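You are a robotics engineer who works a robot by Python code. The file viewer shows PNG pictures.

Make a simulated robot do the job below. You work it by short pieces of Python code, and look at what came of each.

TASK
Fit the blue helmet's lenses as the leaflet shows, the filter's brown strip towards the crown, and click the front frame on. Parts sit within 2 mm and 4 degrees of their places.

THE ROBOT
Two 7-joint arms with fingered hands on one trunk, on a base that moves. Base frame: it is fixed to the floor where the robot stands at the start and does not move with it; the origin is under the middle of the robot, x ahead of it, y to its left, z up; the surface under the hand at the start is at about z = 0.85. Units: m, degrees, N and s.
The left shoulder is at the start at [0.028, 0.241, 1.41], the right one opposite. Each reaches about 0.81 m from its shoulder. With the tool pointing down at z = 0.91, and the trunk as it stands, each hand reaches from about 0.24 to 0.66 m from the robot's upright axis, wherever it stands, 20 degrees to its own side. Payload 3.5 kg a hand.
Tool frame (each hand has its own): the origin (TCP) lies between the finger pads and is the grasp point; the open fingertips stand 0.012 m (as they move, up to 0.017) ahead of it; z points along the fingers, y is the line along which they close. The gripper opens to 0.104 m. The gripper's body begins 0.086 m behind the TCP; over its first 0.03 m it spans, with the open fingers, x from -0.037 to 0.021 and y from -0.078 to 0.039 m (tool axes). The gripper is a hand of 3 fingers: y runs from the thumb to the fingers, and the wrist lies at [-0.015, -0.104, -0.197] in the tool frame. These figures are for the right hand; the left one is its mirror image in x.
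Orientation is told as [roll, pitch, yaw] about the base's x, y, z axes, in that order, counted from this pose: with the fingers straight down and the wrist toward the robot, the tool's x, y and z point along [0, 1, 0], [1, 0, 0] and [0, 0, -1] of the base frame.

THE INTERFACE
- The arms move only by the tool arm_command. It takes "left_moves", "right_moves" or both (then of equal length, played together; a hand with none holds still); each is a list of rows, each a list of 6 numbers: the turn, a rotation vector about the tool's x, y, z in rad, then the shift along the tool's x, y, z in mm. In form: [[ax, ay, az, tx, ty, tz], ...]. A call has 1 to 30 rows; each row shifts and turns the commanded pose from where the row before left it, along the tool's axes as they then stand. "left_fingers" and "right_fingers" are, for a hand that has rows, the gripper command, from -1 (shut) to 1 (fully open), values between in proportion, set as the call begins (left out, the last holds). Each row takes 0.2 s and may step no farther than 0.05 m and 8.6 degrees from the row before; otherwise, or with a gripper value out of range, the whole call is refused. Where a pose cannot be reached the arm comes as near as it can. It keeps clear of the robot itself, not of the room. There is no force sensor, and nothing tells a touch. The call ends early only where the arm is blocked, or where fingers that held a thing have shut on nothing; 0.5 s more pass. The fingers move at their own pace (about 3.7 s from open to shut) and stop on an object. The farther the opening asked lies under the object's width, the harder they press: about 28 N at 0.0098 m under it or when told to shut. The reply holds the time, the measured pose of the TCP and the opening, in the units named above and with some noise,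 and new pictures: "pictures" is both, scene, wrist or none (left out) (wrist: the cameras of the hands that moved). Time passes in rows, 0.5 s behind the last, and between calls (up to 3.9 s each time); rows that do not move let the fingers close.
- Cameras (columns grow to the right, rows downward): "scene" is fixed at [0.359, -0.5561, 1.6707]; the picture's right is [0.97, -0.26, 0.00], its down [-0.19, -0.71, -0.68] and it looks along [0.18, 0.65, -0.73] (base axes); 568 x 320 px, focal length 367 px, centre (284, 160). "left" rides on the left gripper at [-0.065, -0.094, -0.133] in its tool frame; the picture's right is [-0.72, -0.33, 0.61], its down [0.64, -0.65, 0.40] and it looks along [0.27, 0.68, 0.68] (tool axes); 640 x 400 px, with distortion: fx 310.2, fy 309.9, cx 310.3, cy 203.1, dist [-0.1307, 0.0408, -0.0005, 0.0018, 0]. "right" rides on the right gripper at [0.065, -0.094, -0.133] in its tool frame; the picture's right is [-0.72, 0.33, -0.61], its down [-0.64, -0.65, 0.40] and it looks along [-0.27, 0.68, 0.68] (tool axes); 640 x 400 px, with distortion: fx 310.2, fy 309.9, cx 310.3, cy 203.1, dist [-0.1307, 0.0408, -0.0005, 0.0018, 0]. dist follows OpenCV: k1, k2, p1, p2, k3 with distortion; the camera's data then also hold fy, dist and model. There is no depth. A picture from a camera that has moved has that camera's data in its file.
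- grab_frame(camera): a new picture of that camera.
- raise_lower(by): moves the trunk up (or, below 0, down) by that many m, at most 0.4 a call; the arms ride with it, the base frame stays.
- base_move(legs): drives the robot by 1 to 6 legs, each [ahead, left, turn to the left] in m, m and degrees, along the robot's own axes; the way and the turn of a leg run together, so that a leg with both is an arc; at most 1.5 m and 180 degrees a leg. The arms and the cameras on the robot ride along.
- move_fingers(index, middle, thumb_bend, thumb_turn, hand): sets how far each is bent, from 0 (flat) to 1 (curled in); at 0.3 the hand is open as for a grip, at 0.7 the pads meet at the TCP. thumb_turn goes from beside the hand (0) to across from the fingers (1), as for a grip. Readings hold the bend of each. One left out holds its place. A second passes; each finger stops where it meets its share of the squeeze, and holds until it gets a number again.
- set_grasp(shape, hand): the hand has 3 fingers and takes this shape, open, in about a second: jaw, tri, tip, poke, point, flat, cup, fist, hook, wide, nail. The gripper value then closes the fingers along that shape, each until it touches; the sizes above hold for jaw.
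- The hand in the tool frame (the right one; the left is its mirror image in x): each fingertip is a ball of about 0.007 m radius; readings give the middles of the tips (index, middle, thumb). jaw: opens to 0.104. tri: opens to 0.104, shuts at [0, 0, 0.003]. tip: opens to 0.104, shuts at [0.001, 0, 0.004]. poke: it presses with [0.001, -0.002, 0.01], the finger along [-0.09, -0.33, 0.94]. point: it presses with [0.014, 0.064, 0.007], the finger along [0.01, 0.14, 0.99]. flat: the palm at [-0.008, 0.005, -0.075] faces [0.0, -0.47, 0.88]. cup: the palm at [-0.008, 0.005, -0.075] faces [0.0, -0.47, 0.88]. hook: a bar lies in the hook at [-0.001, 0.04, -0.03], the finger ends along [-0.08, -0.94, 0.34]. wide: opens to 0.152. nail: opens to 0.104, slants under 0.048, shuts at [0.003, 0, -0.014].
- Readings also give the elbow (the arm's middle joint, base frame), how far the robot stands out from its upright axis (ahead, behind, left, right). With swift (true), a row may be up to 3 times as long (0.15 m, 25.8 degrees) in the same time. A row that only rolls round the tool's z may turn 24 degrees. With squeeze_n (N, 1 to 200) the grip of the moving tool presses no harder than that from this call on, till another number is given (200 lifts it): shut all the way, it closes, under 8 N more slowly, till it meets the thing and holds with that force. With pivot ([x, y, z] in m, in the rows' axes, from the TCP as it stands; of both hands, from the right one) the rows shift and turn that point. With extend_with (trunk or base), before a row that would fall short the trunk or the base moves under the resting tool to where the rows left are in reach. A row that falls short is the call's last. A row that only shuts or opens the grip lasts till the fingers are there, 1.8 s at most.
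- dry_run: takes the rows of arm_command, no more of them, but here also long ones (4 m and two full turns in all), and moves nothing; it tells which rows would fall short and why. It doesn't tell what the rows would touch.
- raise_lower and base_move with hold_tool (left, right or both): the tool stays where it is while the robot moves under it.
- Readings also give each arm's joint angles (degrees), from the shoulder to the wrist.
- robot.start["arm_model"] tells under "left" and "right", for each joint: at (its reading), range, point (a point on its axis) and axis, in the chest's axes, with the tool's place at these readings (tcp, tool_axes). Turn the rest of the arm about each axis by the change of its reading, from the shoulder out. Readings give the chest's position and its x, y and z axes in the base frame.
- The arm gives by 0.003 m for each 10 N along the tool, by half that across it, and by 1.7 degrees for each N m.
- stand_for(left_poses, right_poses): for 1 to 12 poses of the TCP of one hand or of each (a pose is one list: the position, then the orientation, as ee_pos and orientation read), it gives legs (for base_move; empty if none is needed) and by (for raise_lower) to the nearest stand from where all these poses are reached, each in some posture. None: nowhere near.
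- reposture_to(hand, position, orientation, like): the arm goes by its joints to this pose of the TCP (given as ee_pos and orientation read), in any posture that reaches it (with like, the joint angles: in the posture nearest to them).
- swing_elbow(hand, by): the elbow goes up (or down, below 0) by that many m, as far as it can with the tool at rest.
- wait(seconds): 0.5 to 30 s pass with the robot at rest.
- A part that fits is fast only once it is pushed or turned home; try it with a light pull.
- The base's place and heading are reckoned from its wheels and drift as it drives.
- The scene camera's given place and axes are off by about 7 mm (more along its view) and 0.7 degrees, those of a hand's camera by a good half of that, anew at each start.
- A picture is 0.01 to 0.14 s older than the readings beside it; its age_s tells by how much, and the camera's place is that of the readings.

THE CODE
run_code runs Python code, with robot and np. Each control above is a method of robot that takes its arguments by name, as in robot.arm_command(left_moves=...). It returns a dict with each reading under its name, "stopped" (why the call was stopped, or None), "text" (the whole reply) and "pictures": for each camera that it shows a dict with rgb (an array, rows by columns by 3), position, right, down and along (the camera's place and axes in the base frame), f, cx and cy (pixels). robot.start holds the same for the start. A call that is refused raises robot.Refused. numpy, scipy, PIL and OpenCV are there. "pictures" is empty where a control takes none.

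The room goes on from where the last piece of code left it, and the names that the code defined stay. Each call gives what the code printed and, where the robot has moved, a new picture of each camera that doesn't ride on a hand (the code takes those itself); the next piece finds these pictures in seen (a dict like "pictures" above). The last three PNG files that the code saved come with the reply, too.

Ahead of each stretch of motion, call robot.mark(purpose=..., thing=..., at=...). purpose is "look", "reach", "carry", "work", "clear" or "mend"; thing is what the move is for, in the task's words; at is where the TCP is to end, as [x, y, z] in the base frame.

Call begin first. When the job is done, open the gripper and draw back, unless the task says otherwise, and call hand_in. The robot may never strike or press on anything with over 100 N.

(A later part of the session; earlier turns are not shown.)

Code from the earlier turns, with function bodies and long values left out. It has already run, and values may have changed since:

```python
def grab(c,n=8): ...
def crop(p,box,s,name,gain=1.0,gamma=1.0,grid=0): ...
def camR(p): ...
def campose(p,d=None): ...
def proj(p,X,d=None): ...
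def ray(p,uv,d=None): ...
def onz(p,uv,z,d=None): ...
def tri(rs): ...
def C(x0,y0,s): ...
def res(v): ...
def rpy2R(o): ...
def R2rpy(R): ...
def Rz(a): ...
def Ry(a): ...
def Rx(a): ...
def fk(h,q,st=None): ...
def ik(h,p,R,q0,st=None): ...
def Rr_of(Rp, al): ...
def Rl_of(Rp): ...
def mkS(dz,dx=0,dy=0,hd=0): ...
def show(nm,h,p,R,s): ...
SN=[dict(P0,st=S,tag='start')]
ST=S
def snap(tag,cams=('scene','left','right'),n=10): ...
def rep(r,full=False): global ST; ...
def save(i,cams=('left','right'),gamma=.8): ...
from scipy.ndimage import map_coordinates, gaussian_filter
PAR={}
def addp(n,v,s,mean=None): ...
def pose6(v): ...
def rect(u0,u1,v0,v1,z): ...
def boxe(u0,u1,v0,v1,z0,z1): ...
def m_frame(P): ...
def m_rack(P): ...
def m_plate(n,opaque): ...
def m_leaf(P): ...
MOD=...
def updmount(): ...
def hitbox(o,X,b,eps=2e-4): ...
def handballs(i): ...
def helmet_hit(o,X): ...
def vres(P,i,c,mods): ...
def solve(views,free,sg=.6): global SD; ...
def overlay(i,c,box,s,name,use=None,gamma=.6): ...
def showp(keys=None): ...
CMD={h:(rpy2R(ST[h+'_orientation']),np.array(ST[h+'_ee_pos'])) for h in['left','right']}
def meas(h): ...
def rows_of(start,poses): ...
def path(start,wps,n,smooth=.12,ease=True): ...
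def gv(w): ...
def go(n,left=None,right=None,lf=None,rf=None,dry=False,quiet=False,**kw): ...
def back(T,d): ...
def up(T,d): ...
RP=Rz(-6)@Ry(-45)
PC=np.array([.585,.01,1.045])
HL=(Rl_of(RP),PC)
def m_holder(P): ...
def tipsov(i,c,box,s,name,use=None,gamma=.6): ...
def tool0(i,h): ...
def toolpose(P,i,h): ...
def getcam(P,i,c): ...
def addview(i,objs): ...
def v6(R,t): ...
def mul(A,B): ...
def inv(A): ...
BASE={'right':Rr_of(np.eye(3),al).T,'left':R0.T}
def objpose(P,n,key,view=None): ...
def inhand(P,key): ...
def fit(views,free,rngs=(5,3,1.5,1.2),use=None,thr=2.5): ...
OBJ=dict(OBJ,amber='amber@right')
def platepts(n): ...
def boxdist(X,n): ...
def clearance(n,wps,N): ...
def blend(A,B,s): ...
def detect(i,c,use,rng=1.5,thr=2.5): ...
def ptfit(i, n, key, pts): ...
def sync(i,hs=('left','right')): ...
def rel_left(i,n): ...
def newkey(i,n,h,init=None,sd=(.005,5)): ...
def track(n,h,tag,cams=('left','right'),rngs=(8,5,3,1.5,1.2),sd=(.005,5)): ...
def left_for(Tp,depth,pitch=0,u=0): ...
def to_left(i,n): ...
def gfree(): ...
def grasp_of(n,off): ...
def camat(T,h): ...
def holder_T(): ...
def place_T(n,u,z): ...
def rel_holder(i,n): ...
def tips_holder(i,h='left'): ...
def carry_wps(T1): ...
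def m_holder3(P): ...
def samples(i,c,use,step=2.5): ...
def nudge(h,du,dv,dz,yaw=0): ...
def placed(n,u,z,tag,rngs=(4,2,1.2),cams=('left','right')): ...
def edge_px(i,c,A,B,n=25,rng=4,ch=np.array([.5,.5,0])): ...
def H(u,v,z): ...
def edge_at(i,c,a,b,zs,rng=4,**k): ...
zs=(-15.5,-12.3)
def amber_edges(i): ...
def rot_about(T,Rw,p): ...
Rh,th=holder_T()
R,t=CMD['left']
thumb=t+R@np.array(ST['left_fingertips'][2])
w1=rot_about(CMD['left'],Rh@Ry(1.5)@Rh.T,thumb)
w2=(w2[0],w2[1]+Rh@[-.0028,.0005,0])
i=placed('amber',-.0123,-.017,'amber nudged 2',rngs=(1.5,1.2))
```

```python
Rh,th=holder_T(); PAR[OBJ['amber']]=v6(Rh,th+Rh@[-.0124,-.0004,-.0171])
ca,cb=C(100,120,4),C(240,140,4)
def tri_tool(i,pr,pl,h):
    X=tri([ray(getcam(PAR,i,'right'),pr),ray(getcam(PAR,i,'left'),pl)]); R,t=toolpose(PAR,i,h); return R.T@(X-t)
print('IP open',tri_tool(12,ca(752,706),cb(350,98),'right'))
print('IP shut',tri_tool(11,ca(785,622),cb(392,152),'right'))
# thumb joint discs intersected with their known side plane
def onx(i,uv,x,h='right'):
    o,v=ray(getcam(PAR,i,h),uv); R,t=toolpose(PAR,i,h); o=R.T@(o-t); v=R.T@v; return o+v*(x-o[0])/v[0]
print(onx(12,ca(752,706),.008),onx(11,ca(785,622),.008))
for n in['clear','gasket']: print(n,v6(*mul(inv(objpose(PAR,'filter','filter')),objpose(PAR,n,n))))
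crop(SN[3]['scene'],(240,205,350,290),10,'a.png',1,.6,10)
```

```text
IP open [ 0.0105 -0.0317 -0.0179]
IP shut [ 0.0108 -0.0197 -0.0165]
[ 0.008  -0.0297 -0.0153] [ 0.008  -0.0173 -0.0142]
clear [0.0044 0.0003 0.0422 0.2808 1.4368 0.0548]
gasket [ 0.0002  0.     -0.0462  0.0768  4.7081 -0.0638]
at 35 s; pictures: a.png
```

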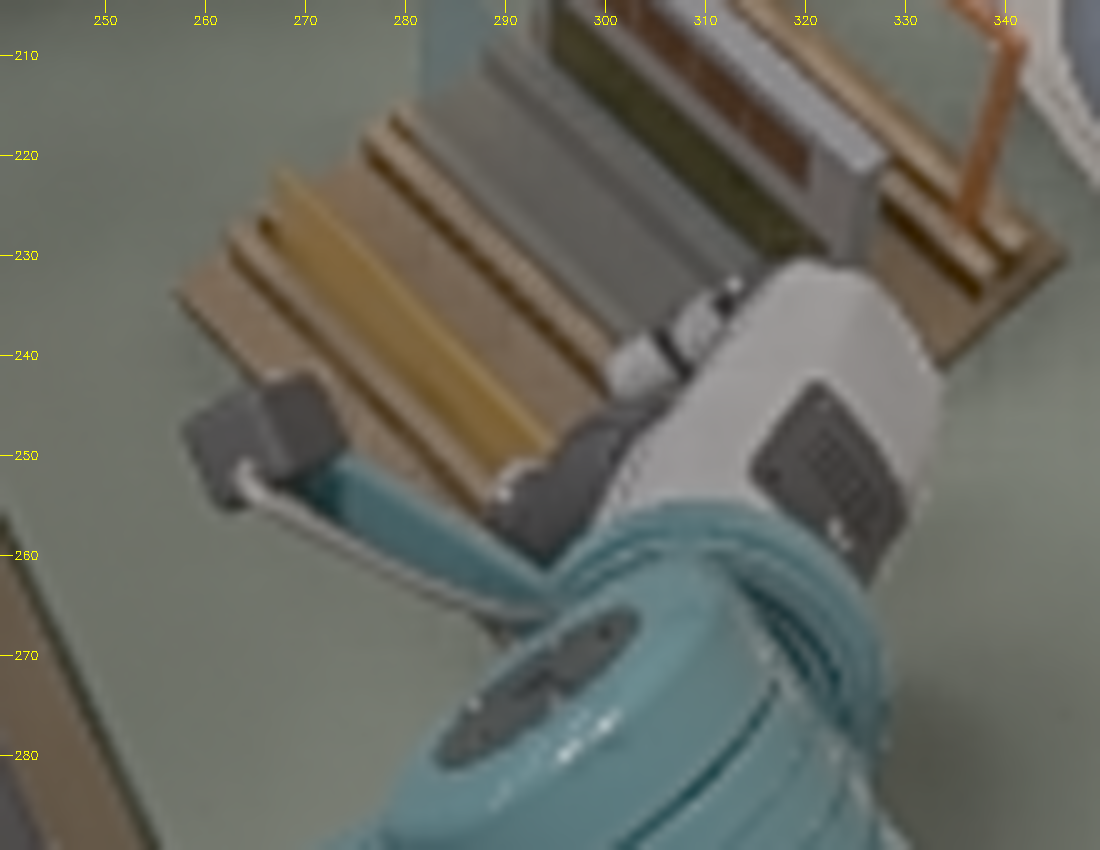

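```python
sync(17,['right'])
OFFF=np.array([.034,-.040,-.0008]); GF=grasp_of('filter',OFFF)
WAIT=back(HL,.035)
def return_wps():
    T0=CMD['left']; return [up(T0,.04),(blend(T0,WAIT,.4),np.array([.52,.13,1.065])),WAIT]
def reach_wps(Gx,d=.03):
    T0=CMD['right']; p=back(Gx,d+.04); return [(blend(T0,Gx,.85),p[1]),back(Gx,d)]
a=dict(left=return_wps(),right=reach_wps(GF))
print(go(15,dry=True,**a))
robot.mark(purpose='reach',thing='filter',at=[float(x) for x in GF[1]])
go(15,lf=1,rf=gv(.018),**a)
def look(tag,cams=('left','right')):
    i=snap(tag,cams); addview(i,OBJ); fit([(i,c) for c in cams],[f'v{i}{c}' for c in cams],(3,1.5,1.2)); return i
i=look('pre filter')
tipsov(i,'right',(120,60,420,360),4,'a.png'); tipsov(i,'left',(400,60,640,400),3,'b.png')
T=toolpose(PAR,i,'right'); print(GF[0].T@(T[1]-GF[1]))
```

```text
every row is in reach
left fingertips at the last pose, as now bent (base frame): [[0.59, 0.002, 1.094], [0.591, 0.019, 1.093], [0.536, 0.014, 1.041]]
right fingertips at the last pose, as now bent (base frame): [[0.592, -0.123, 0.962], [0.599, -0.137, 0.954], [0.56, -0.146, 0.96]]
t 38.5 stopped None chest [0.0941, -0.0826, 1.2895]
  left [0.5592, 0.011, 1.0697] [-0.2, -44.8, -6.2] w 0.098 q [24.4, 28.2, -50.3, 129.5, -30.3, -67.3, 57.6] el [0.2289, 0.2838, 1.0377] tips [[-0.0057, 0.0586, 0.0027], [0.0109, 0.0586, 0.0037], [0.0007, -0.0603, 0.0008]]
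  right [0.5773, -0.1377, 0.9649] [32.0, -0.1, 25.9] w 0.0182 q [39.8, 24.1, -37.0, 89.5, 61.4, -62.6, 16.8] el [0.2992, -0.4297, 1.0736] tips [[0.006, 0.015, 0.004], [-0.0103, 0.0171, 0.0039], [0.0, -0.0169, 0.0034]]
  NOTE ["left joints allow a turn about the tool's z of: [320.0, -60.0]", "right joints allow a turn about the tool's z of: [140.0, -70.0]"]
  err left [-1.2 -1.6 -0. ] [-0.12  0.21 -0.34]
  err right [-1.   2.2  3. ] [-0.14  0.22  0.11]
{(18, 'left'): (372, 0.08), (18, 'right'): (757, 0.18)}
v18left [ 0.0007 -0.0002  0.0001  0.0007  0.0006  0.0002] +- [0.0006 0.0005 0.0005 0.0001 0.0001 0.0001]
v18right [-0.0004 -0.      0.0017  0.0009 -0.0004  0.0002] +- [0.0004 0.0004 0.0003 0.0001 0.0001 0.0001]
[ 0.002   0.0007 -0.0317]
at 38 s; pictures: scene, a.png, b.png
```

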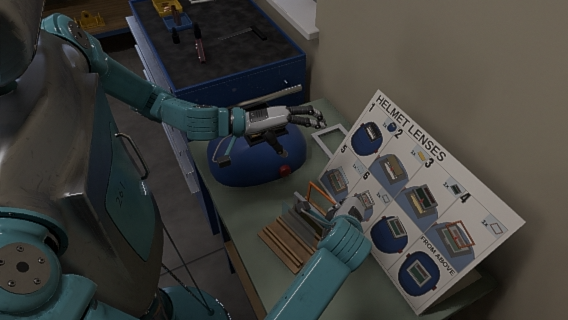

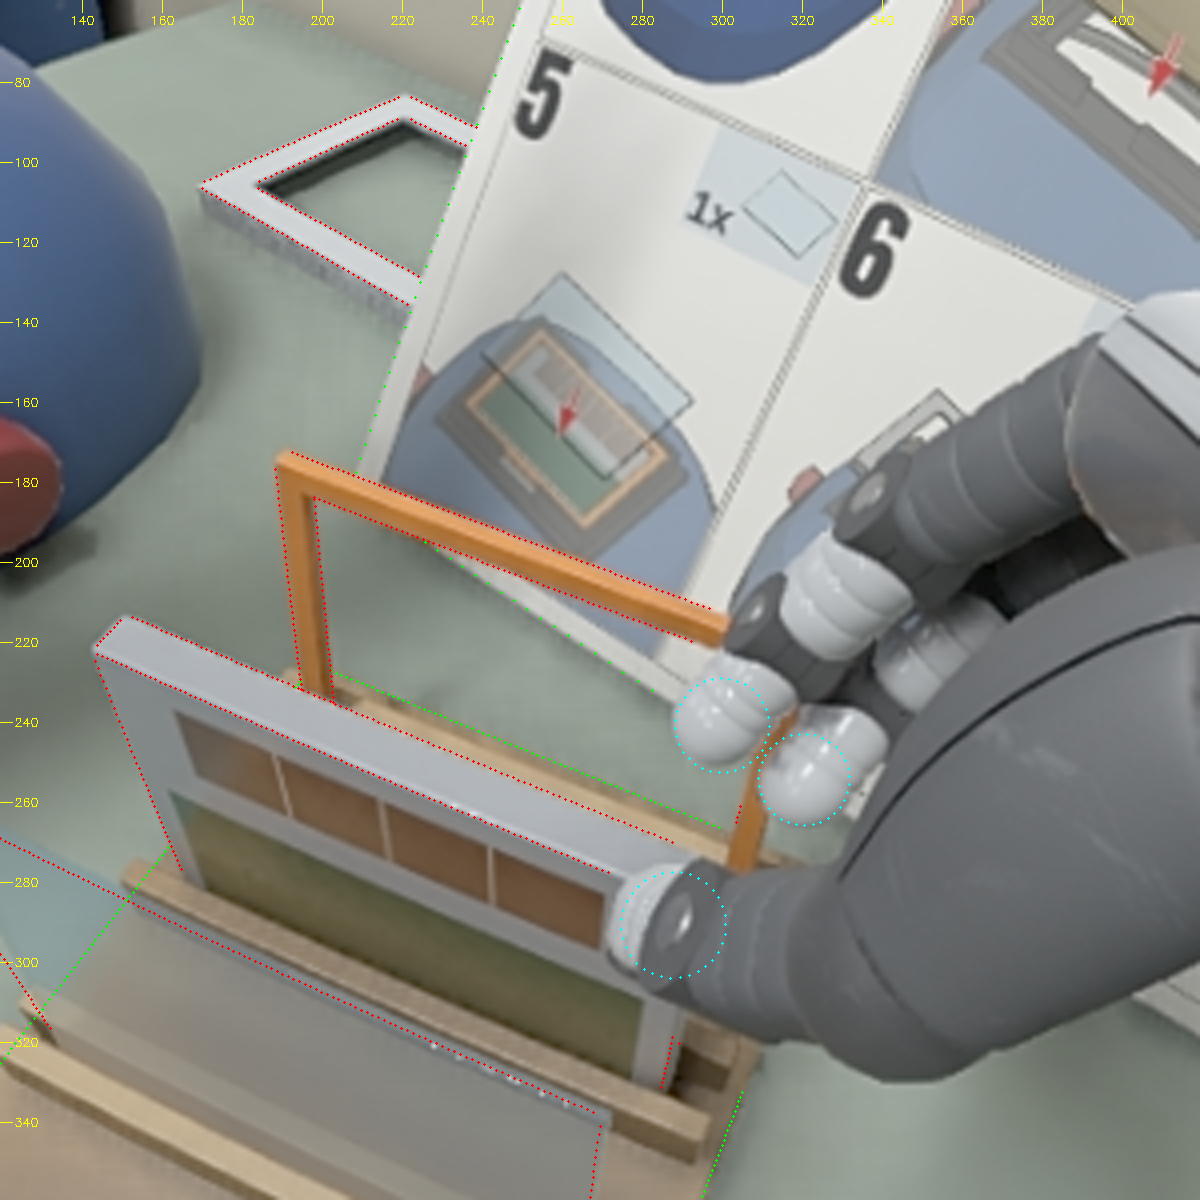

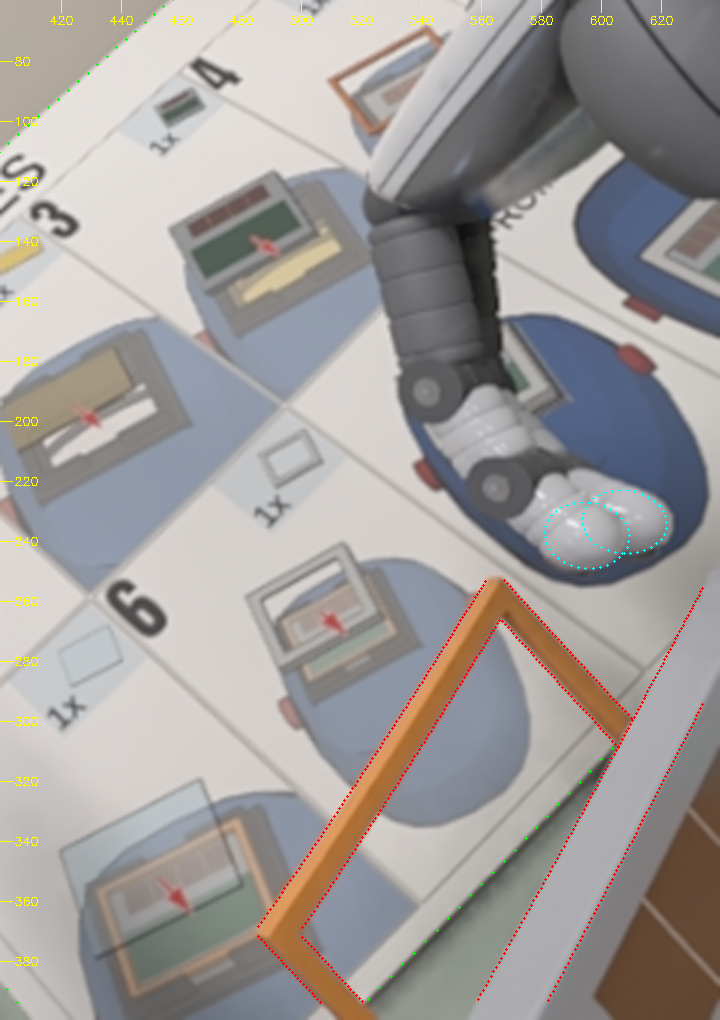

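```python
sync(18)
go(4,right=[GF])
go(1,rf=-1,squeeze_n=16)
OFFF2=np.array([.034,-.040,0])
addp('filter@right',list(-OFFF2)+[0,0,0],[.005]*3+[5]*3); OBJ['filter']='filter@right'
HR=mul((RP,PC),inv(inhand(PAR,'filter@right')))
if .002<ST['right_grip_width']<.011:
    robot.mark(purpose='carry',thing='filter',at=[float(x) for x in HR[1]])
    go(4,right=[up(GF,.03)])
i=track('filter','right','filter lifted',rngs=(6,4,2,1.2))
tipsov(i,'right',(100,120,400,380),4,'a.png'); tipsov(i,'left',(400,60,640,400),3,'b.png')
```

```text
t 39.6 stopped None chest [0.094, -0.0826, 1.2895]
  left [0.5591, 0.0113, 1.0697] [-0.2, -44.7, -6.2] w 0.098 q [24.4, 28.2, -50.3, 129.5, -30.2, -67.3, 57.6] el [0.2289, 0.2838, 1.0377] tips [[-0.0057, 0.0586, 0.0027], [0.0109, 0.0586, 0.0037], [0.0007, -0.0603, 0.0008]]
  right [0.5709, -0.1252, 0.934] [32.0, -0.1, 25.9] w 0.0182 q [37.2, 22.3, -38.5, 87.5, 59.3, -59.0, 15.6] el [0.2885, -0.4198, 1.0619] tips [[0.006, 0.015, 0.004], [-0.0103, 0.0171, 0.0039], [0.0, -0.0169, 0.0034]]
  NOTE ["right joints allow a turn about the tool's z of: [130.0, -70.0]"]
  err right [-0.6  0.4 -2.5] [-0.14  0.22  0.11]
t 41.0 stopped None chest [0.0941, -0.0826, 1.2895]
  left [0.5592, 0.0112, 1.0696] [-0.2, -44.7, -6.2] w 0.098 q [24.4, 28.2, -50.3, 129.5, -30.2, -67.3, 57.6] el [0.2289, 0.2838, 1.0377] tips [[-0.0057, 0.0586, 0.0027], [0.0109, 0.0586, 0.0037], [0.0007, -0.0603, 0.0008]]
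  right [0.5711, -0.1254, 0.9339] [32.0, -0.1, 25.9] w 0.0049 q [37.2, 22.3, -38.5, 87.5, 59.2, -59.0, 15.6] el [0.2885, -0.4198, 1.0619] tips [[0.0066, 0.0089, 0.0047], [-0.0102, 0.0095, 0.0037], [0.0003, -0.0093, 0.0027]]
  NOTE ["right joints allow a turn about the tool's z of: [130.0, -70.0]"]
  err right [-0.4  0.2 -2.6] [-0.14  0.22  0.11]
t 42.1 stopped None chest [0.0941, -0.0825, 1.2895]
  left [0.5592, 0.0113, 1.0696] [-0.2, -44.7, -6.2] w 0.098 q [24.4, 28.2, -50.3, 129.5, -30.3, -67.3, 57.6] el [0.2289, 0.2838, 1.0377] tips [[-0.0057, 0.0586, 0.0027], [0.0109, 0.0586, 0.0037], [0.0007, -0.0603, 0.0008]]
  right [0.572, -0.1256, 0.9643] [32.0, -0.1, 25.9] w 0.0051 q [39.3, 23.1, -37.7, 91.1, 59.2, -62.7, 19.2] el [0.2986, -0.4258, 1.0692] tips [[0.0066, 0.0089, 0.0047], [-0.0102, 0.0095, 0.0037], [0.0003, -0.0093, 0.0027]]
  NOTE ["right joints allow a turn about the tool's z of: [140.0, -80.0]"]
  err right [ 0.5 -0.  -2.2] [-0.14  0.22  0.11]
{(19, 'left'): (215, 0.12), (19, 'right'): (555, 0.18)}
v19left [ 0.0005 -0.0002  0.0001  0.0007  0.0006  0.0004] +- [0.0006 0.0006 0.0005 0.0001 0.0001 0.0002]
v19right [-0.0004 -0.0005  0.0009  0.0005  0.0003 -0.0001] +- [0.0004 0.0005 0.0004 0.0001 0.0001 0.0001]
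{(19, 'left'): (262, 0.12), (19, 'right'): (622, 0.2)}
filter@right19 [-0.0368  0.0392 -0.0013  2.6316  1.4038  0.5385] +- [0.0003 0.0002 0.0002 0.1521 0.1244 0.1825]
rel left [ -0.0953  -0.101   -0.1066  33.8626 -44.4817   1.5511]
at 42 s; pictures: scene, a.png, b.png
```

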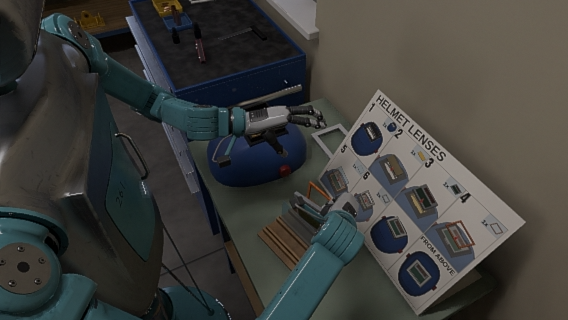

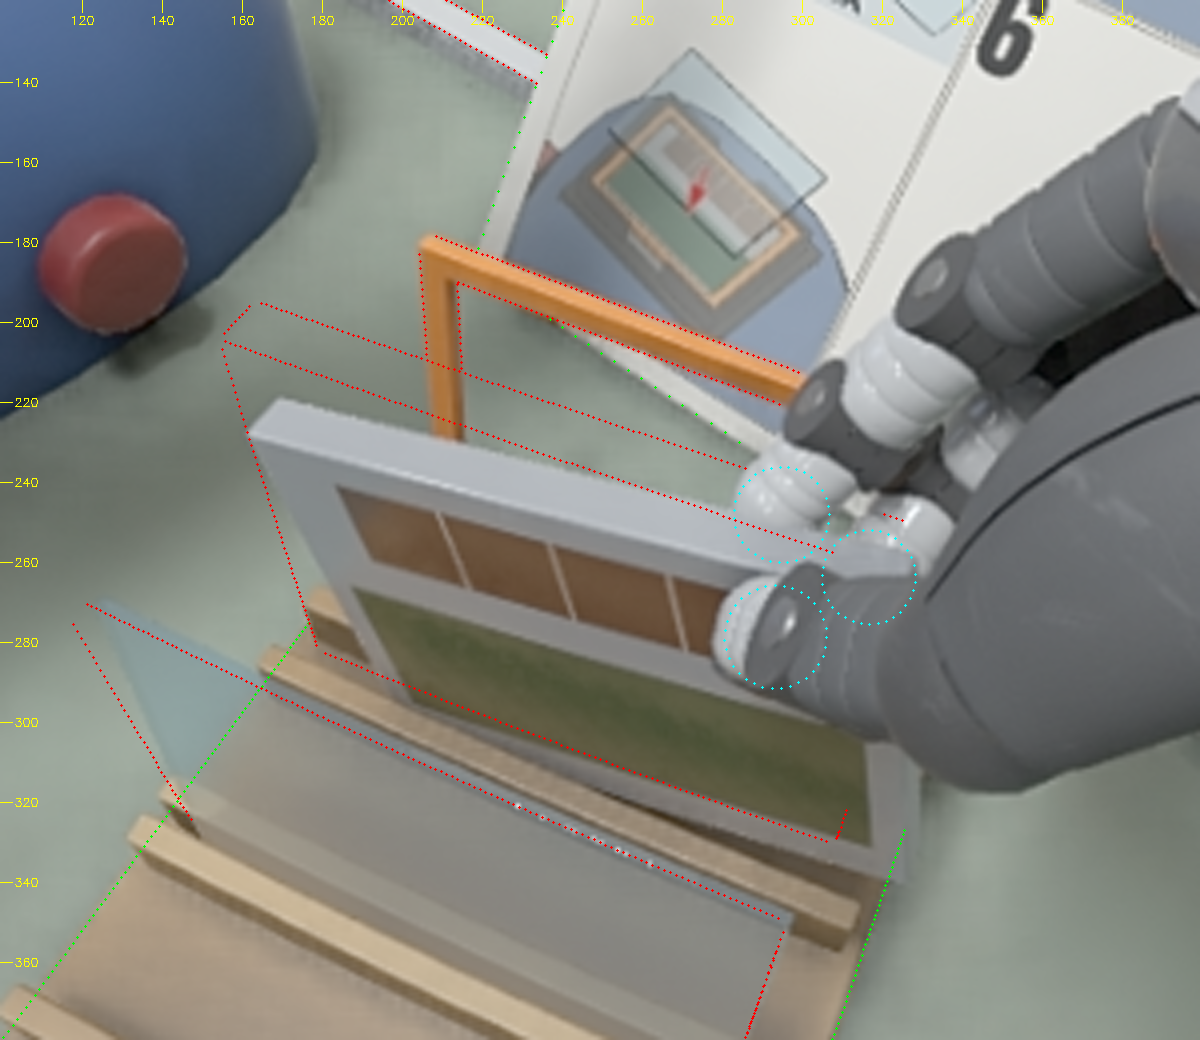

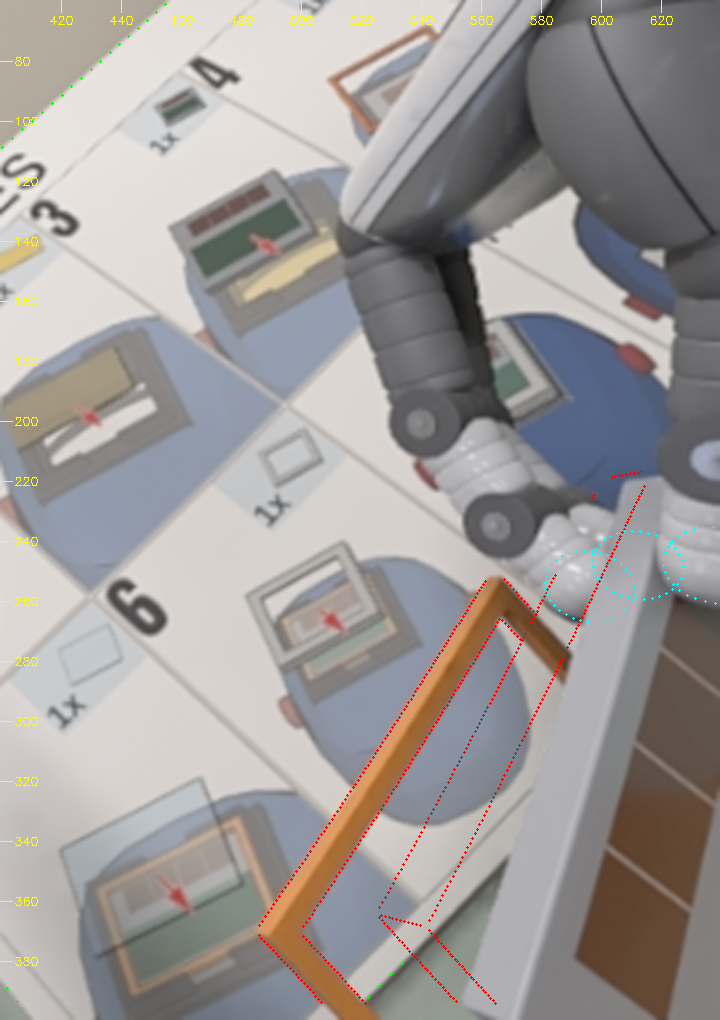

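```python
ca,cb=C(100,120,4),C(400,60,3)
k=OBJ['filter']; addp(k,[-.04,.033,0,0,0,12],[.02]*3+[20]*3)
ptfit(19,'filter',k,[('right',ca(250,437),(1,1,.0045)),('right',ca(281,399),(1,1,-.0045)),('right',ca(907,882),(-1,-1,.0045)),('left',cb(463,1005),(1,1,-.0045)),('left',cb(622,482),(1,-1,-.0045))])
V=[(19,'left'),(19,'right')]; fit(V,[k,'v19left','v19right'],(3,2,1.2))
R,t=mul(inv(objpose(PAR,'filter','filter')),objpose(PAR,'filter',k,19)); print(v6(R,t)); print('corners',(np.array([(-.045,.055,0),(-.045,-.055,0),(.045,.055,0),(.045,-.055,0)])@R.T+t))
R,t=inv(inhand(PAR,k)); print('tips on plate',np.array(ST['right_fingertips'])@R.T+t)
tipsov(19,'right',(100,120,400,380),4,'a.png')
```

```text
[-0.0475  0.0311  0.0001  1.0788  0.1569 11.7984] [-0.6  0.2 -0.   0.1  0.8  0.2 -0.3 -0.3  0.1  0.7 -0.2 -0.   0.   0.   0.  -0. ]
{(19, 'left'): (352, 0.08), (19, 'right'): (751, 0.18)}
filter@right19 [-0.0482  0.032   0.      0.6995  0.6345 11.9747] +- [0.0003 0.0002 0.0002 0.1942 0.0836 0.2811]
v19left [ 0.0005 -0.0002  0.      0.0007  0.0006  0.0004] +- [0.0006 0.0006 0.0005 0.0001 0.0001 0.0001]
v19right [-0.0002 -0.0003  0.001   0.0005  0.0004 -0.0001] +- [0.0004 0.0005 0.0004 0.0001 0.0001 0.0001]
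[ 0.0134 -0.0085 -0.0014  0.9513  0.8334 12.1066]
corners [[-0.0421  0.0358  0.0002]
 [-0.0191 -0.0717 -0.0017]
 [ 0.0459  0.0547 -0.0012]
 [ 0.0689 -0.0529 -0.003 ]]
tips on plate [[ 0.0418 -0.0334 -0.0081]
 [ 0.0309 -0.0462 -0.0086]
 [ 0.0387 -0.0391  0.0102]]
at 42 s; pictures: a.png
```

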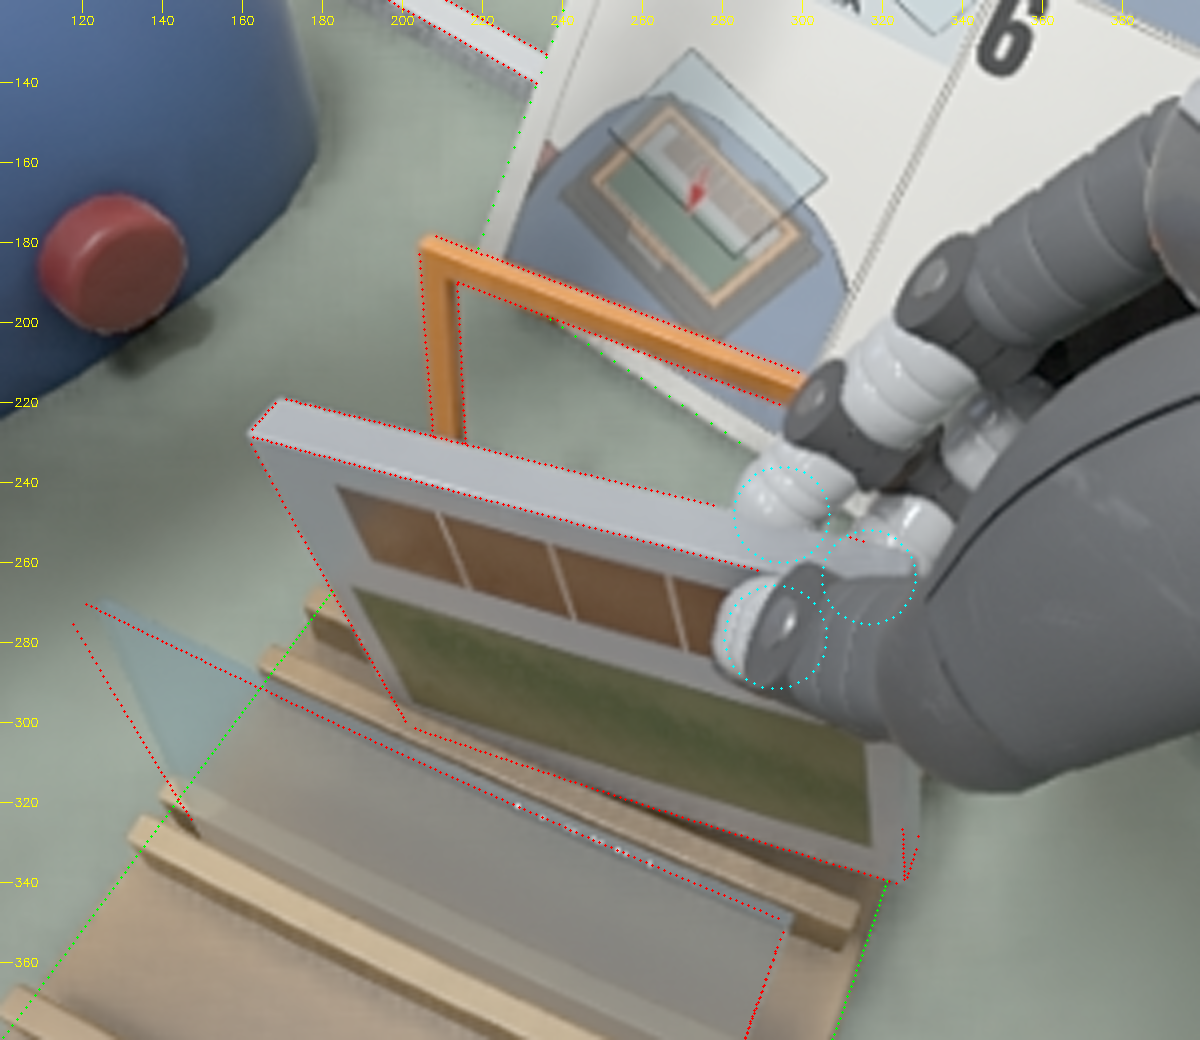

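```python
sync(19,['right'])
Rf,tf=objpose(PAR,'filter','filter'); TF2=(Rf,tf+Rf@[.0003,-.026,0])
Tset=mul(TF2,inv(inhand(PAR,OBJ['filter'])))
robot.mark(purpose='mend',thing='filter',at=[float(x) for x in Tset[1]])
go(6,right=[Tset])
i=track('filter','right','filter set back',rngs=(10,6,4,2,1.2),sd=(.01,10))
def rel_rack(i,n): return v6(*mul(inv(objpose(PAR,n,n)),objpose(PAR,n,SN[i]['objs'][n],i)))
def tips_plate(i,n,h='right'):
    R,t=mul(inv(objpose(PAR,n,SN[i]['objs'][n],i)),toolpose(PAR,i,h)); return ((np.array(SN[i]['st'][h+'_fingertips'])@R.T+t)*1000).round(1).tolist()
print(rel_rack(i,'filter'),tips_plate(i,'filter'))
tipsov(i,'right',(100,120,400,380),4,'a.png'); tipsov(i,'left',(400,60,640,400),3,'b.png')
```

```text
t 43.8 stopped None chest [0.0941, -0.0825, 1.2895]
  left [0.5592, 0.0114, 1.0696] [-0.2, -44.7, -6.2] w 0.098 q [24.4, 28.2, -50.3, 129.5, -30.2, -67.3, 57.6] el [0.2289, 0.2838, 1.0377] tips [[-0.0057, 0.0586, 0.0027], [0.0109, 0.0586, 0.0037], [0.0007, -0.0603, 0.0008]]
  right [0.5803, -0.1518, 0.9436] [44.1, -1.3, 25.0] w 0.0055 q [35.4, 23.3, -31.1, 80.0, 76.3, -58.3, 4.0] el [0.2812, -0.4287, 1.0602] tips [[0.0066, 0.0089, 0.0047], [-0.0102, 0.0095, 0.0037], [0.0003, -0.0093, 0.0027]]
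  NOTE ["right joints allow a turn about the tool's z of: [130.0, -50.0]"]
  err right [-1.6 -0.9  0.3] [ 0.21 -0.24 -0.09]
{(20, 'left'): (288, 0.11), (20, 'right'): (608, 0.26)}
v20left [ 0.0006 -0.0006 -0.0001  0.0007  0.0006  0.0003] +- [0.0006 0.0005 0.0004 0.0001 0.0001 0.0001]
v20right [ 0.0005 -0.0016 -0.0009  0.0002 -0.0001  0.0013] +- [0.0004 0.0005 0.0004 0.0001 0.0001 0.0001]
{(20, 'left'): (406, 0.1), (20, 'right'): (807, 0.2)}
filter@right20 [-0.0478  0.0313  0.0005  0.4269  0.4904 12.9965] +- [0.0002 0.0001 0.0001 0.1331 0.069  0.1739]
rel left [ -0.1044  -0.1252  -0.1298  31.4927 -46.4529   0.3281]
[ 0.0019 -0.0269  0.0019 -0.4117 -0.5298  0.966 ] [[40.9, -33.3, -8.8], [29.8, -45.9, -9.4], [37.7, -39.0, 9.4]]
at 44 s; pictures: scene, a.png, b.png
```

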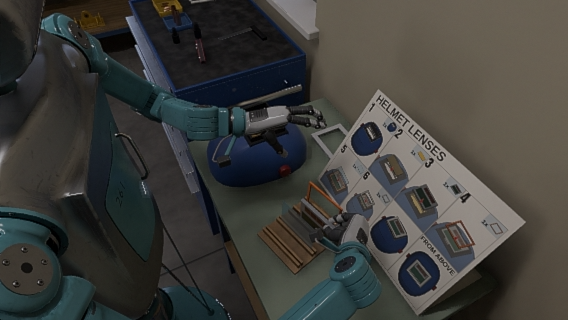

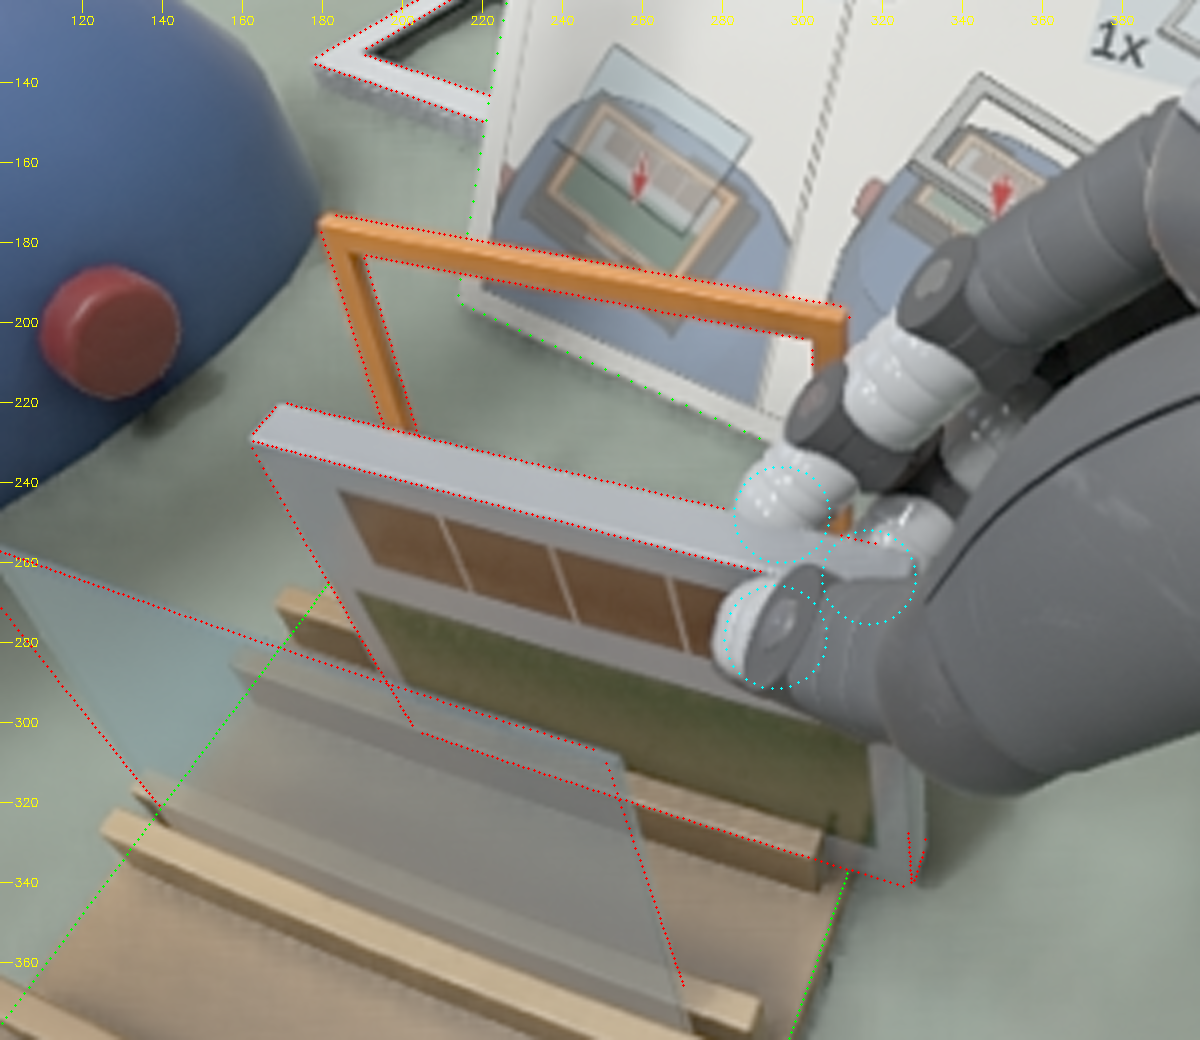

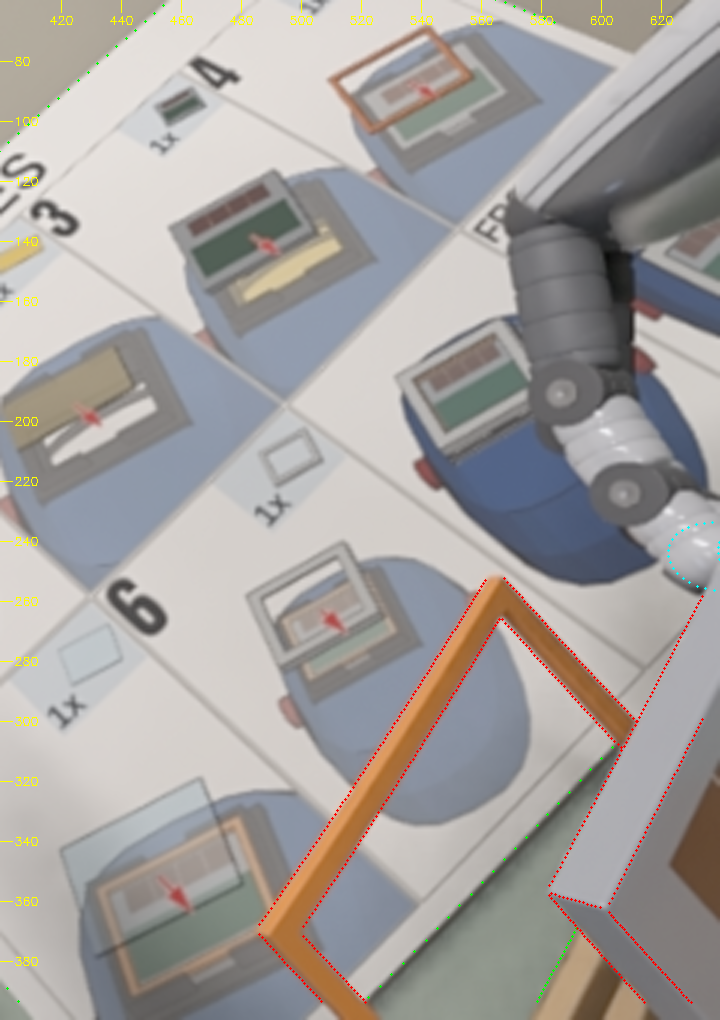

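```python
sync(20,['right'])
TF2=(Rf,tf+Rf@[0,-.027,.0008]); alF=47; OFFF=np.array([.024,-.027,0]); GF=(Rr_of(Rf,alF),TF2[1]+Rf@OFFF)
go(2,right=[up(CMD['right'],-.0015)],rf=gv(.018))
go(4,right=[GF])
go(1,rf=-1,squeeze_n=24)
go(3,rf=-1)
T=mul(inv(CMD['right']),TF2); addp('filter@right0',v6(BASE['right'].T@T[0],BASE['right'].T@T[1]),[.005]*3+[5]*3); OBJ['filter']='filter@right0'
i=track('filter','right','filter repinched',rngs=(6,4,2,1.2)); print(rel_rack(i,'filter'),tips_plate(i,'filter'))
tipsov(i,'right',(100,120,400,380),4,'a.png')
```

```text
t 45.2 stopped None chest [0.0941, -0.0825, 1.2895]
  left [0.5592, 0.0113, 1.0696] [-0.2, -44.7, -6.2] w 0.098 q [24.4, 28.2, -50.3, 129.5, -30.3, -67.3, 57.6] el [0.2289, 0.2838, 1.0377] tips [[-0.0057, 0.0586, 0.0027], [0.0109, 0.0586, 0.0037], [0.0007, -0.0603, 0.0008]]
  right [0.5795, -0.1513, 0.9435] [44.1, -1.3, 25.0] w 0.0171 q [35.4, 23.3, -31.2, 79.9, 76.3, -58.2, 3.9] el [0.2843, -0.4282, 1.0584] tips [[0.006, 0.016, 0.0037], [-0.0108, 0.0165, 0.0024], [-0.0003, -0.0163, 0.0031]]
  NOTE ["right joints allow a turn about the tool's z of: [130.0, -50.0]"]
  err right [-0.8  0.5  0.5] [-0.01  0.1   0.03]
t 46.5 stopped None chest [0.0941, -0.0825, 1.2895]
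  left [0.5592, 0.0113, 1.0696] [-0.2, -44.7, -6.2] w 0.098 q [24.4, 28.2, -50.3, 129.5, -30.3, -67.3, 57.6] el [0.2289, 0.2838, 1.0377] tips [[-0.0057, 0.0586, 0.0027], [0.0109, 0.0586, 0.0037], [0.0007, -0.0603, 0.0008]]
  right [0.577, -0.1376, 0.9273] [42.8, -0.3, 25.5] w 0.0171 q [35.5, 21.5, -33.0, 78.2, 74.0, -57.4, 3.9] el [0.2837, -0.4189, 1.0552] tips [[0.006, 0.016, 0.0037], [-0.0108, 0.0165, 0.0024], [-0.0003, -0.0163, 0.0031]]
  NOTE ["right joints allow a turn about the tool's z of: [120.0, -50.0]"]
  err right [0.8 1.2 0.8] [-0.23 -0.04 -0.29]
t 47.8 stopped None chest [0.0941, -0.0826, 1.2895]
  left [0.5592, 0.0112, 1.0696] [-0.2, -44.7, -6.2] w 0.098 q [24.4, 28.2, -50.3, 129.5, -30.2, -67.3, 57.6] el [0.2289, 0.2838, 1.0377] tips [[-0.0057, 0.0586, 0.0027], [0.0109, 0.0586, 0.0037], [0.0007, -0.0603, 0.0008]]
  right [0.577, -0.1379, 0.9268] [42.9, -0.3, 25.5] w 0.0027 q [35.5, 21.5, -33.0, 78.2, 74.0, -57.3, 3.9] el [0.2851, -0.4172, 1.0559] tips [[0.0073, 0.0074, 0.0037], [-0.0108, 0.0081, 0.0031], [-0.0006, -0.0114, 0.0027]]
  NOTE ["right joints allow a turn about the tool's z of: [120.0, -50.0]"]
  err right [0.8 0.9 0.3] [-0.14  0.   -0.29]
t 48.5 stopped None chest [0.0941, -0.0826, 1.2895]
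  left [0.5592, 0.0113, 1.0696] [-0.2, -44.7, -6.2] w 0.098 q [24.4, 28.2, -50.3, 129.5, -30.3, -67.3, 57.6] el [0.2289, 0.2838, 1.0377] tips [[-0.0057, 0.0586, 0.0027], [0.0109, 0.0586, 0.0037], [0.0007, -0.0603, 0.0008]]
  right [0.5771, -0.1378, 0.9268] [42.9, -0.4, 25.5] w 0.0025 q [35.5, 21.5, -32.9, 78.1, 74.1, -57.3, 3.8] el [0.2851, -0.4172, 1.0559] tips [[0.0073, 0.0074, 0.0037], [-0.0093, 0.0085, 0.0029], [-0.0006, -0.0114, 0.0027]]
  NOTE ["right joints allow a turn about the tool's z of: [120.0, -50.0]"]
  err right [0.9 1.  0.3] [-0.1  -0.09 -0.29]
{(21, 'left'): (289, 0.12), (21, 'right'): (661, 0.28)}
v21left [ 0.0007 -0.0005 -0.0002  0.0007  0.0006  0.0003] +- [0.0006 0.0005 0.0004 0.0001 0.0001 0.0001]
v21right [-0.0004 -0.0005 -0.0007 -0.0004 -0.0008  0.0012] +- [0.0004 0.0005 0.0003 0.0001 0.0001 0.0001]
{(21, 'left'): (403, 0.12), (21, 'right'): (858, 0.2)}
filter@right21 [-0.03    0.0205  0.0003 -0.7481 -0.3466 12.9293] +- [0.0004 0.0001 0.0003 0.1854 0.0994 0.2522]
rel left [ -0.105   -0.1259  -0.1339  29.7851 -46.8996   1.8434]
[-0.0014 -0.0288  0.0003 -1.0295 -0.3646  2.0802] [[27.2, -18.9, -8.1], [16.0, -31.2, -9.3], [22.4, -25.4, 10.7]]
at 49 s; pictures: scene, a.png
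```

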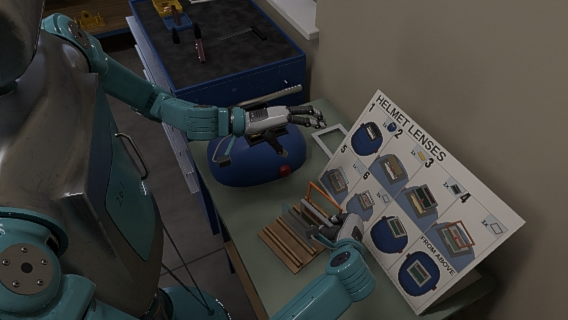

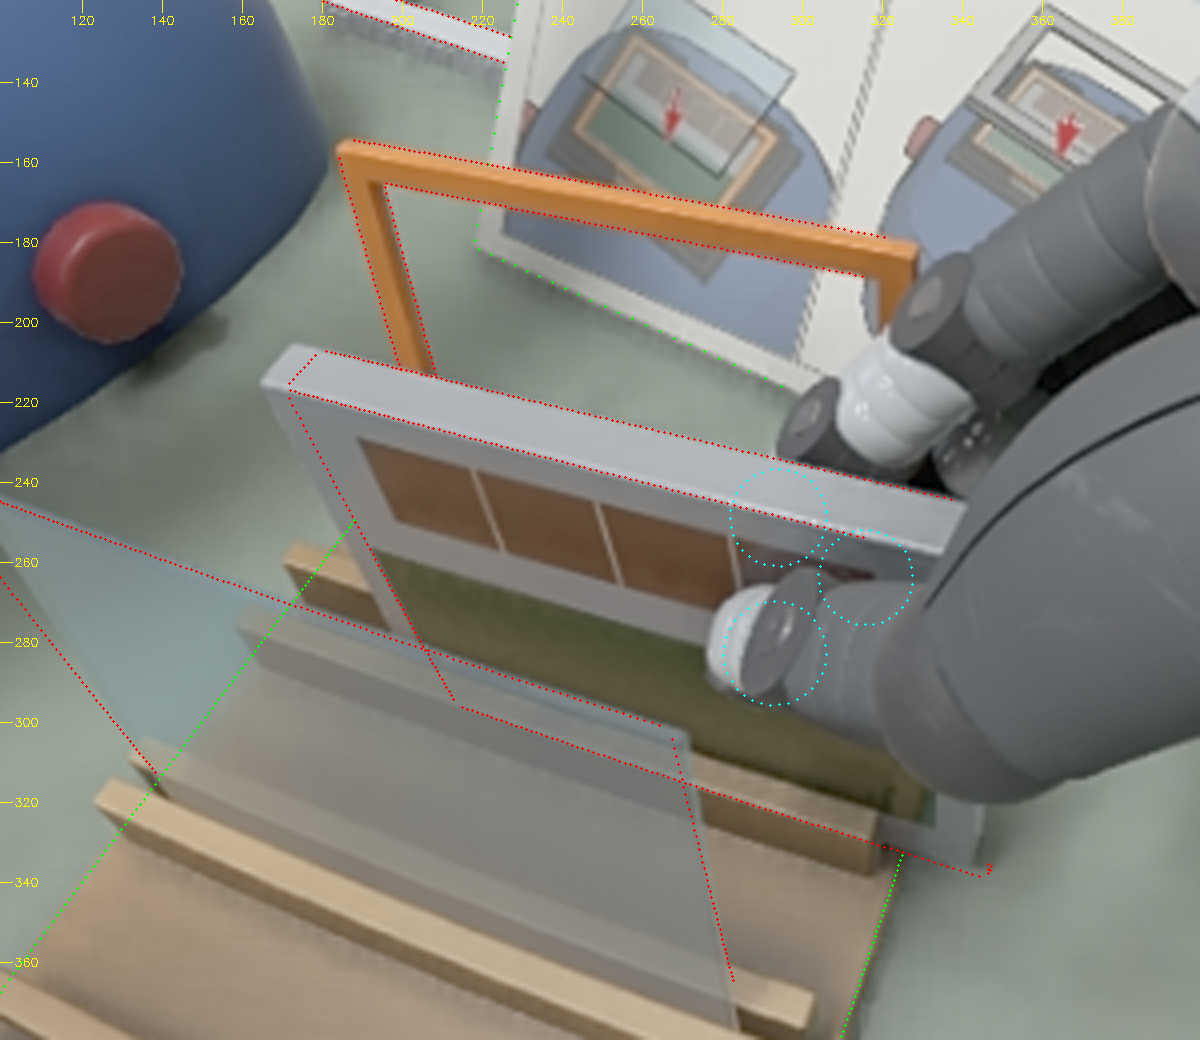

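```python
addp('filterx_d',[.019,.037,.040,-.033,.008,.048],.004)
def m_filter(P):
    a,b,t=P['filter_d']; s0,s1,sv,w0_,w1,wv=P['filterx_d']
    return boxe(-a,a,-b,b,-t,t)+rect(s0,s1,-sv,sv,t)+rect(w0_,w1,-wv,wv,t),[(-a,a,-b,b,-t,t)]
MOD['filter']=m_filter
fit([(2,'right'),(3,'right'),(18,'right'),(19,'right'),(20,'right')],['filterx_d'],(4,2,1.2))
k=OBJ['filter']
ptfit(21,'filter',k,[('right',ca(261,384),(1,1,.0045)),('right',ca(296,344),(1,1,-.0045)),('right',ca(977,866),(-1,-1,.0045))])
fit([(21,'left'),(21,'right')],[k,'v21left','v21right'],(3,2,1.2)); print(rel_rack(21,'filter'),tips_plate(21,'filter'))
HR=mul((RP,PC),inv(inhand(PAR,k)))
robot.mark(purpose='carry',thing='filter',at=[float(x) for x in HR[1]])
go(5,right=[up(GF,.03)])
i=track('filter','right','filter lifted 2',rngs=(6,4,2,1.2)); print(rel_rack(i,'filter'),tips_plate(i,'filter'))
tipsov(i,'right',(100,120,400,380),4,'a.png'); tipsov(i,'left',(400,60,640,400),3,'b.png')
```

```text
{(2, 'right'): (816, 0.08), (3, 'right'): (913, 0.17), (18, 'right'): (923, 0.18), (19, 'right'): (936, 0.15), (20, 'right'): (964, 0.18)}
filterx_d [ 0.0181  0.0382  0.0397 -0.0327  0.0074  0.0488] +- [0.0001 0.0001 0.0001 0.0002 0.0001 0.0001]
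[-0.0285  0.0232  0.0008  0.5315 -0.307  13.0377] [-0.1  0.   0.1 -0.  -0.  -0.   0.2  0.3  0.   0.1  0.   0. ]
{(21, 'left'): (421, 0.09), (21, 'right'): (1047, 0.18)}
filter@right21 [-0.0285  0.0234  0.0014  0.5565 -1.0028 11.2095] +- [0.0002 0.0001 0.0001 0.1185 0.0617 0.1615]
v21left [ 0.0011 -0.0006 -0.0001  0.0006  0.0006  0.0004] +- [0.0006 0.0005 0.0004 0.0001 0.0001 0.0001]
v21right [-0.0004  0.0001 -0.0001 -0.     -0.0005  0.001 ] +- [0.0004 0.0005 0.0004 0.0001 0.0001 0.0001]
[ 0.0006 -0.0263  0.0013  0.2911 -1.0082  0.3482] [[25.5, -20.7, -9.0], [14.7, -33.3, -9.8], [21.2, -26.9, 9.9]]
t 49.9 stopped None chest [0.0941, -0.0825, 1.2895]
  left [0.5592, 0.0113, 1.0696] [-0.2, -44.7, -6.2] w 0.098 q [24.4, 28.2, -50.3, 129.5, -30.3, -67.3, 57.6] el [0.2289, 0.2838, 1.0377] tips [[-0.0057, 0.0586, 0.0027], [0.0109, 0.0586, 0.0037], [0.0007, -0.0603, 0.0008]]
  right [0.5779, -0.1378, 0.955] [42.8, -0.3, 25.6] w 0.0025 q [36.9, 22.8, -32.7, 82.8, 72.9, -59.8, 9.1] el [0.2891, -0.4249, 1.0622] tips [[0.0073, 0.0074, 0.0037], [-0.0093, 0.0085, 0.0029], [-0.0006, -0.0114, 0.0027]]
  NOTE ["right joints allow a turn about the tool's z of: [130.0, -60.0]"]
  err right [ 1.7  1.  -1.5] [-0.23 -0.04 -0.19]
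{(22, 'left'): (238, 0.12), (22, 'right'): (598, 0.16)}
v22left [ 0.0006 -0.0004 -0.      0.0007  0.0006  0.0003] +- [0.0006 0.0006 0.0004 0.0001 0.0001 0.0002]
v22right [0.     0.0008 0.0008 0.0002 0.0002 0.0005] +- [0.0004 0.0005 0.0004 0.0001 0.0001 0.0001]
{(22, 'left'): (484, 0.08), (22, 'right'): (1014, 0.12)}
filter@right22 [-0.0296  0.0225  0.0019  2.0795 -0.9743 13.092 ] +- [0.0002 0.0001 0.0001 0.0927 0.0526 0.1202]
rel left [ -0.0858  -0.1239  -0.1111  32.9444 -47.4852   1.5874]
[ 0.0283 -0.0259  0.0009  1.9385 -0.9381  2.258 ] [[26.2, -21.2, -8.9], [14.9, -33.5, -9.4], [21.6, -26.8, 10.1]]
at 50 s; pictures: scene, a.png, b.png
```

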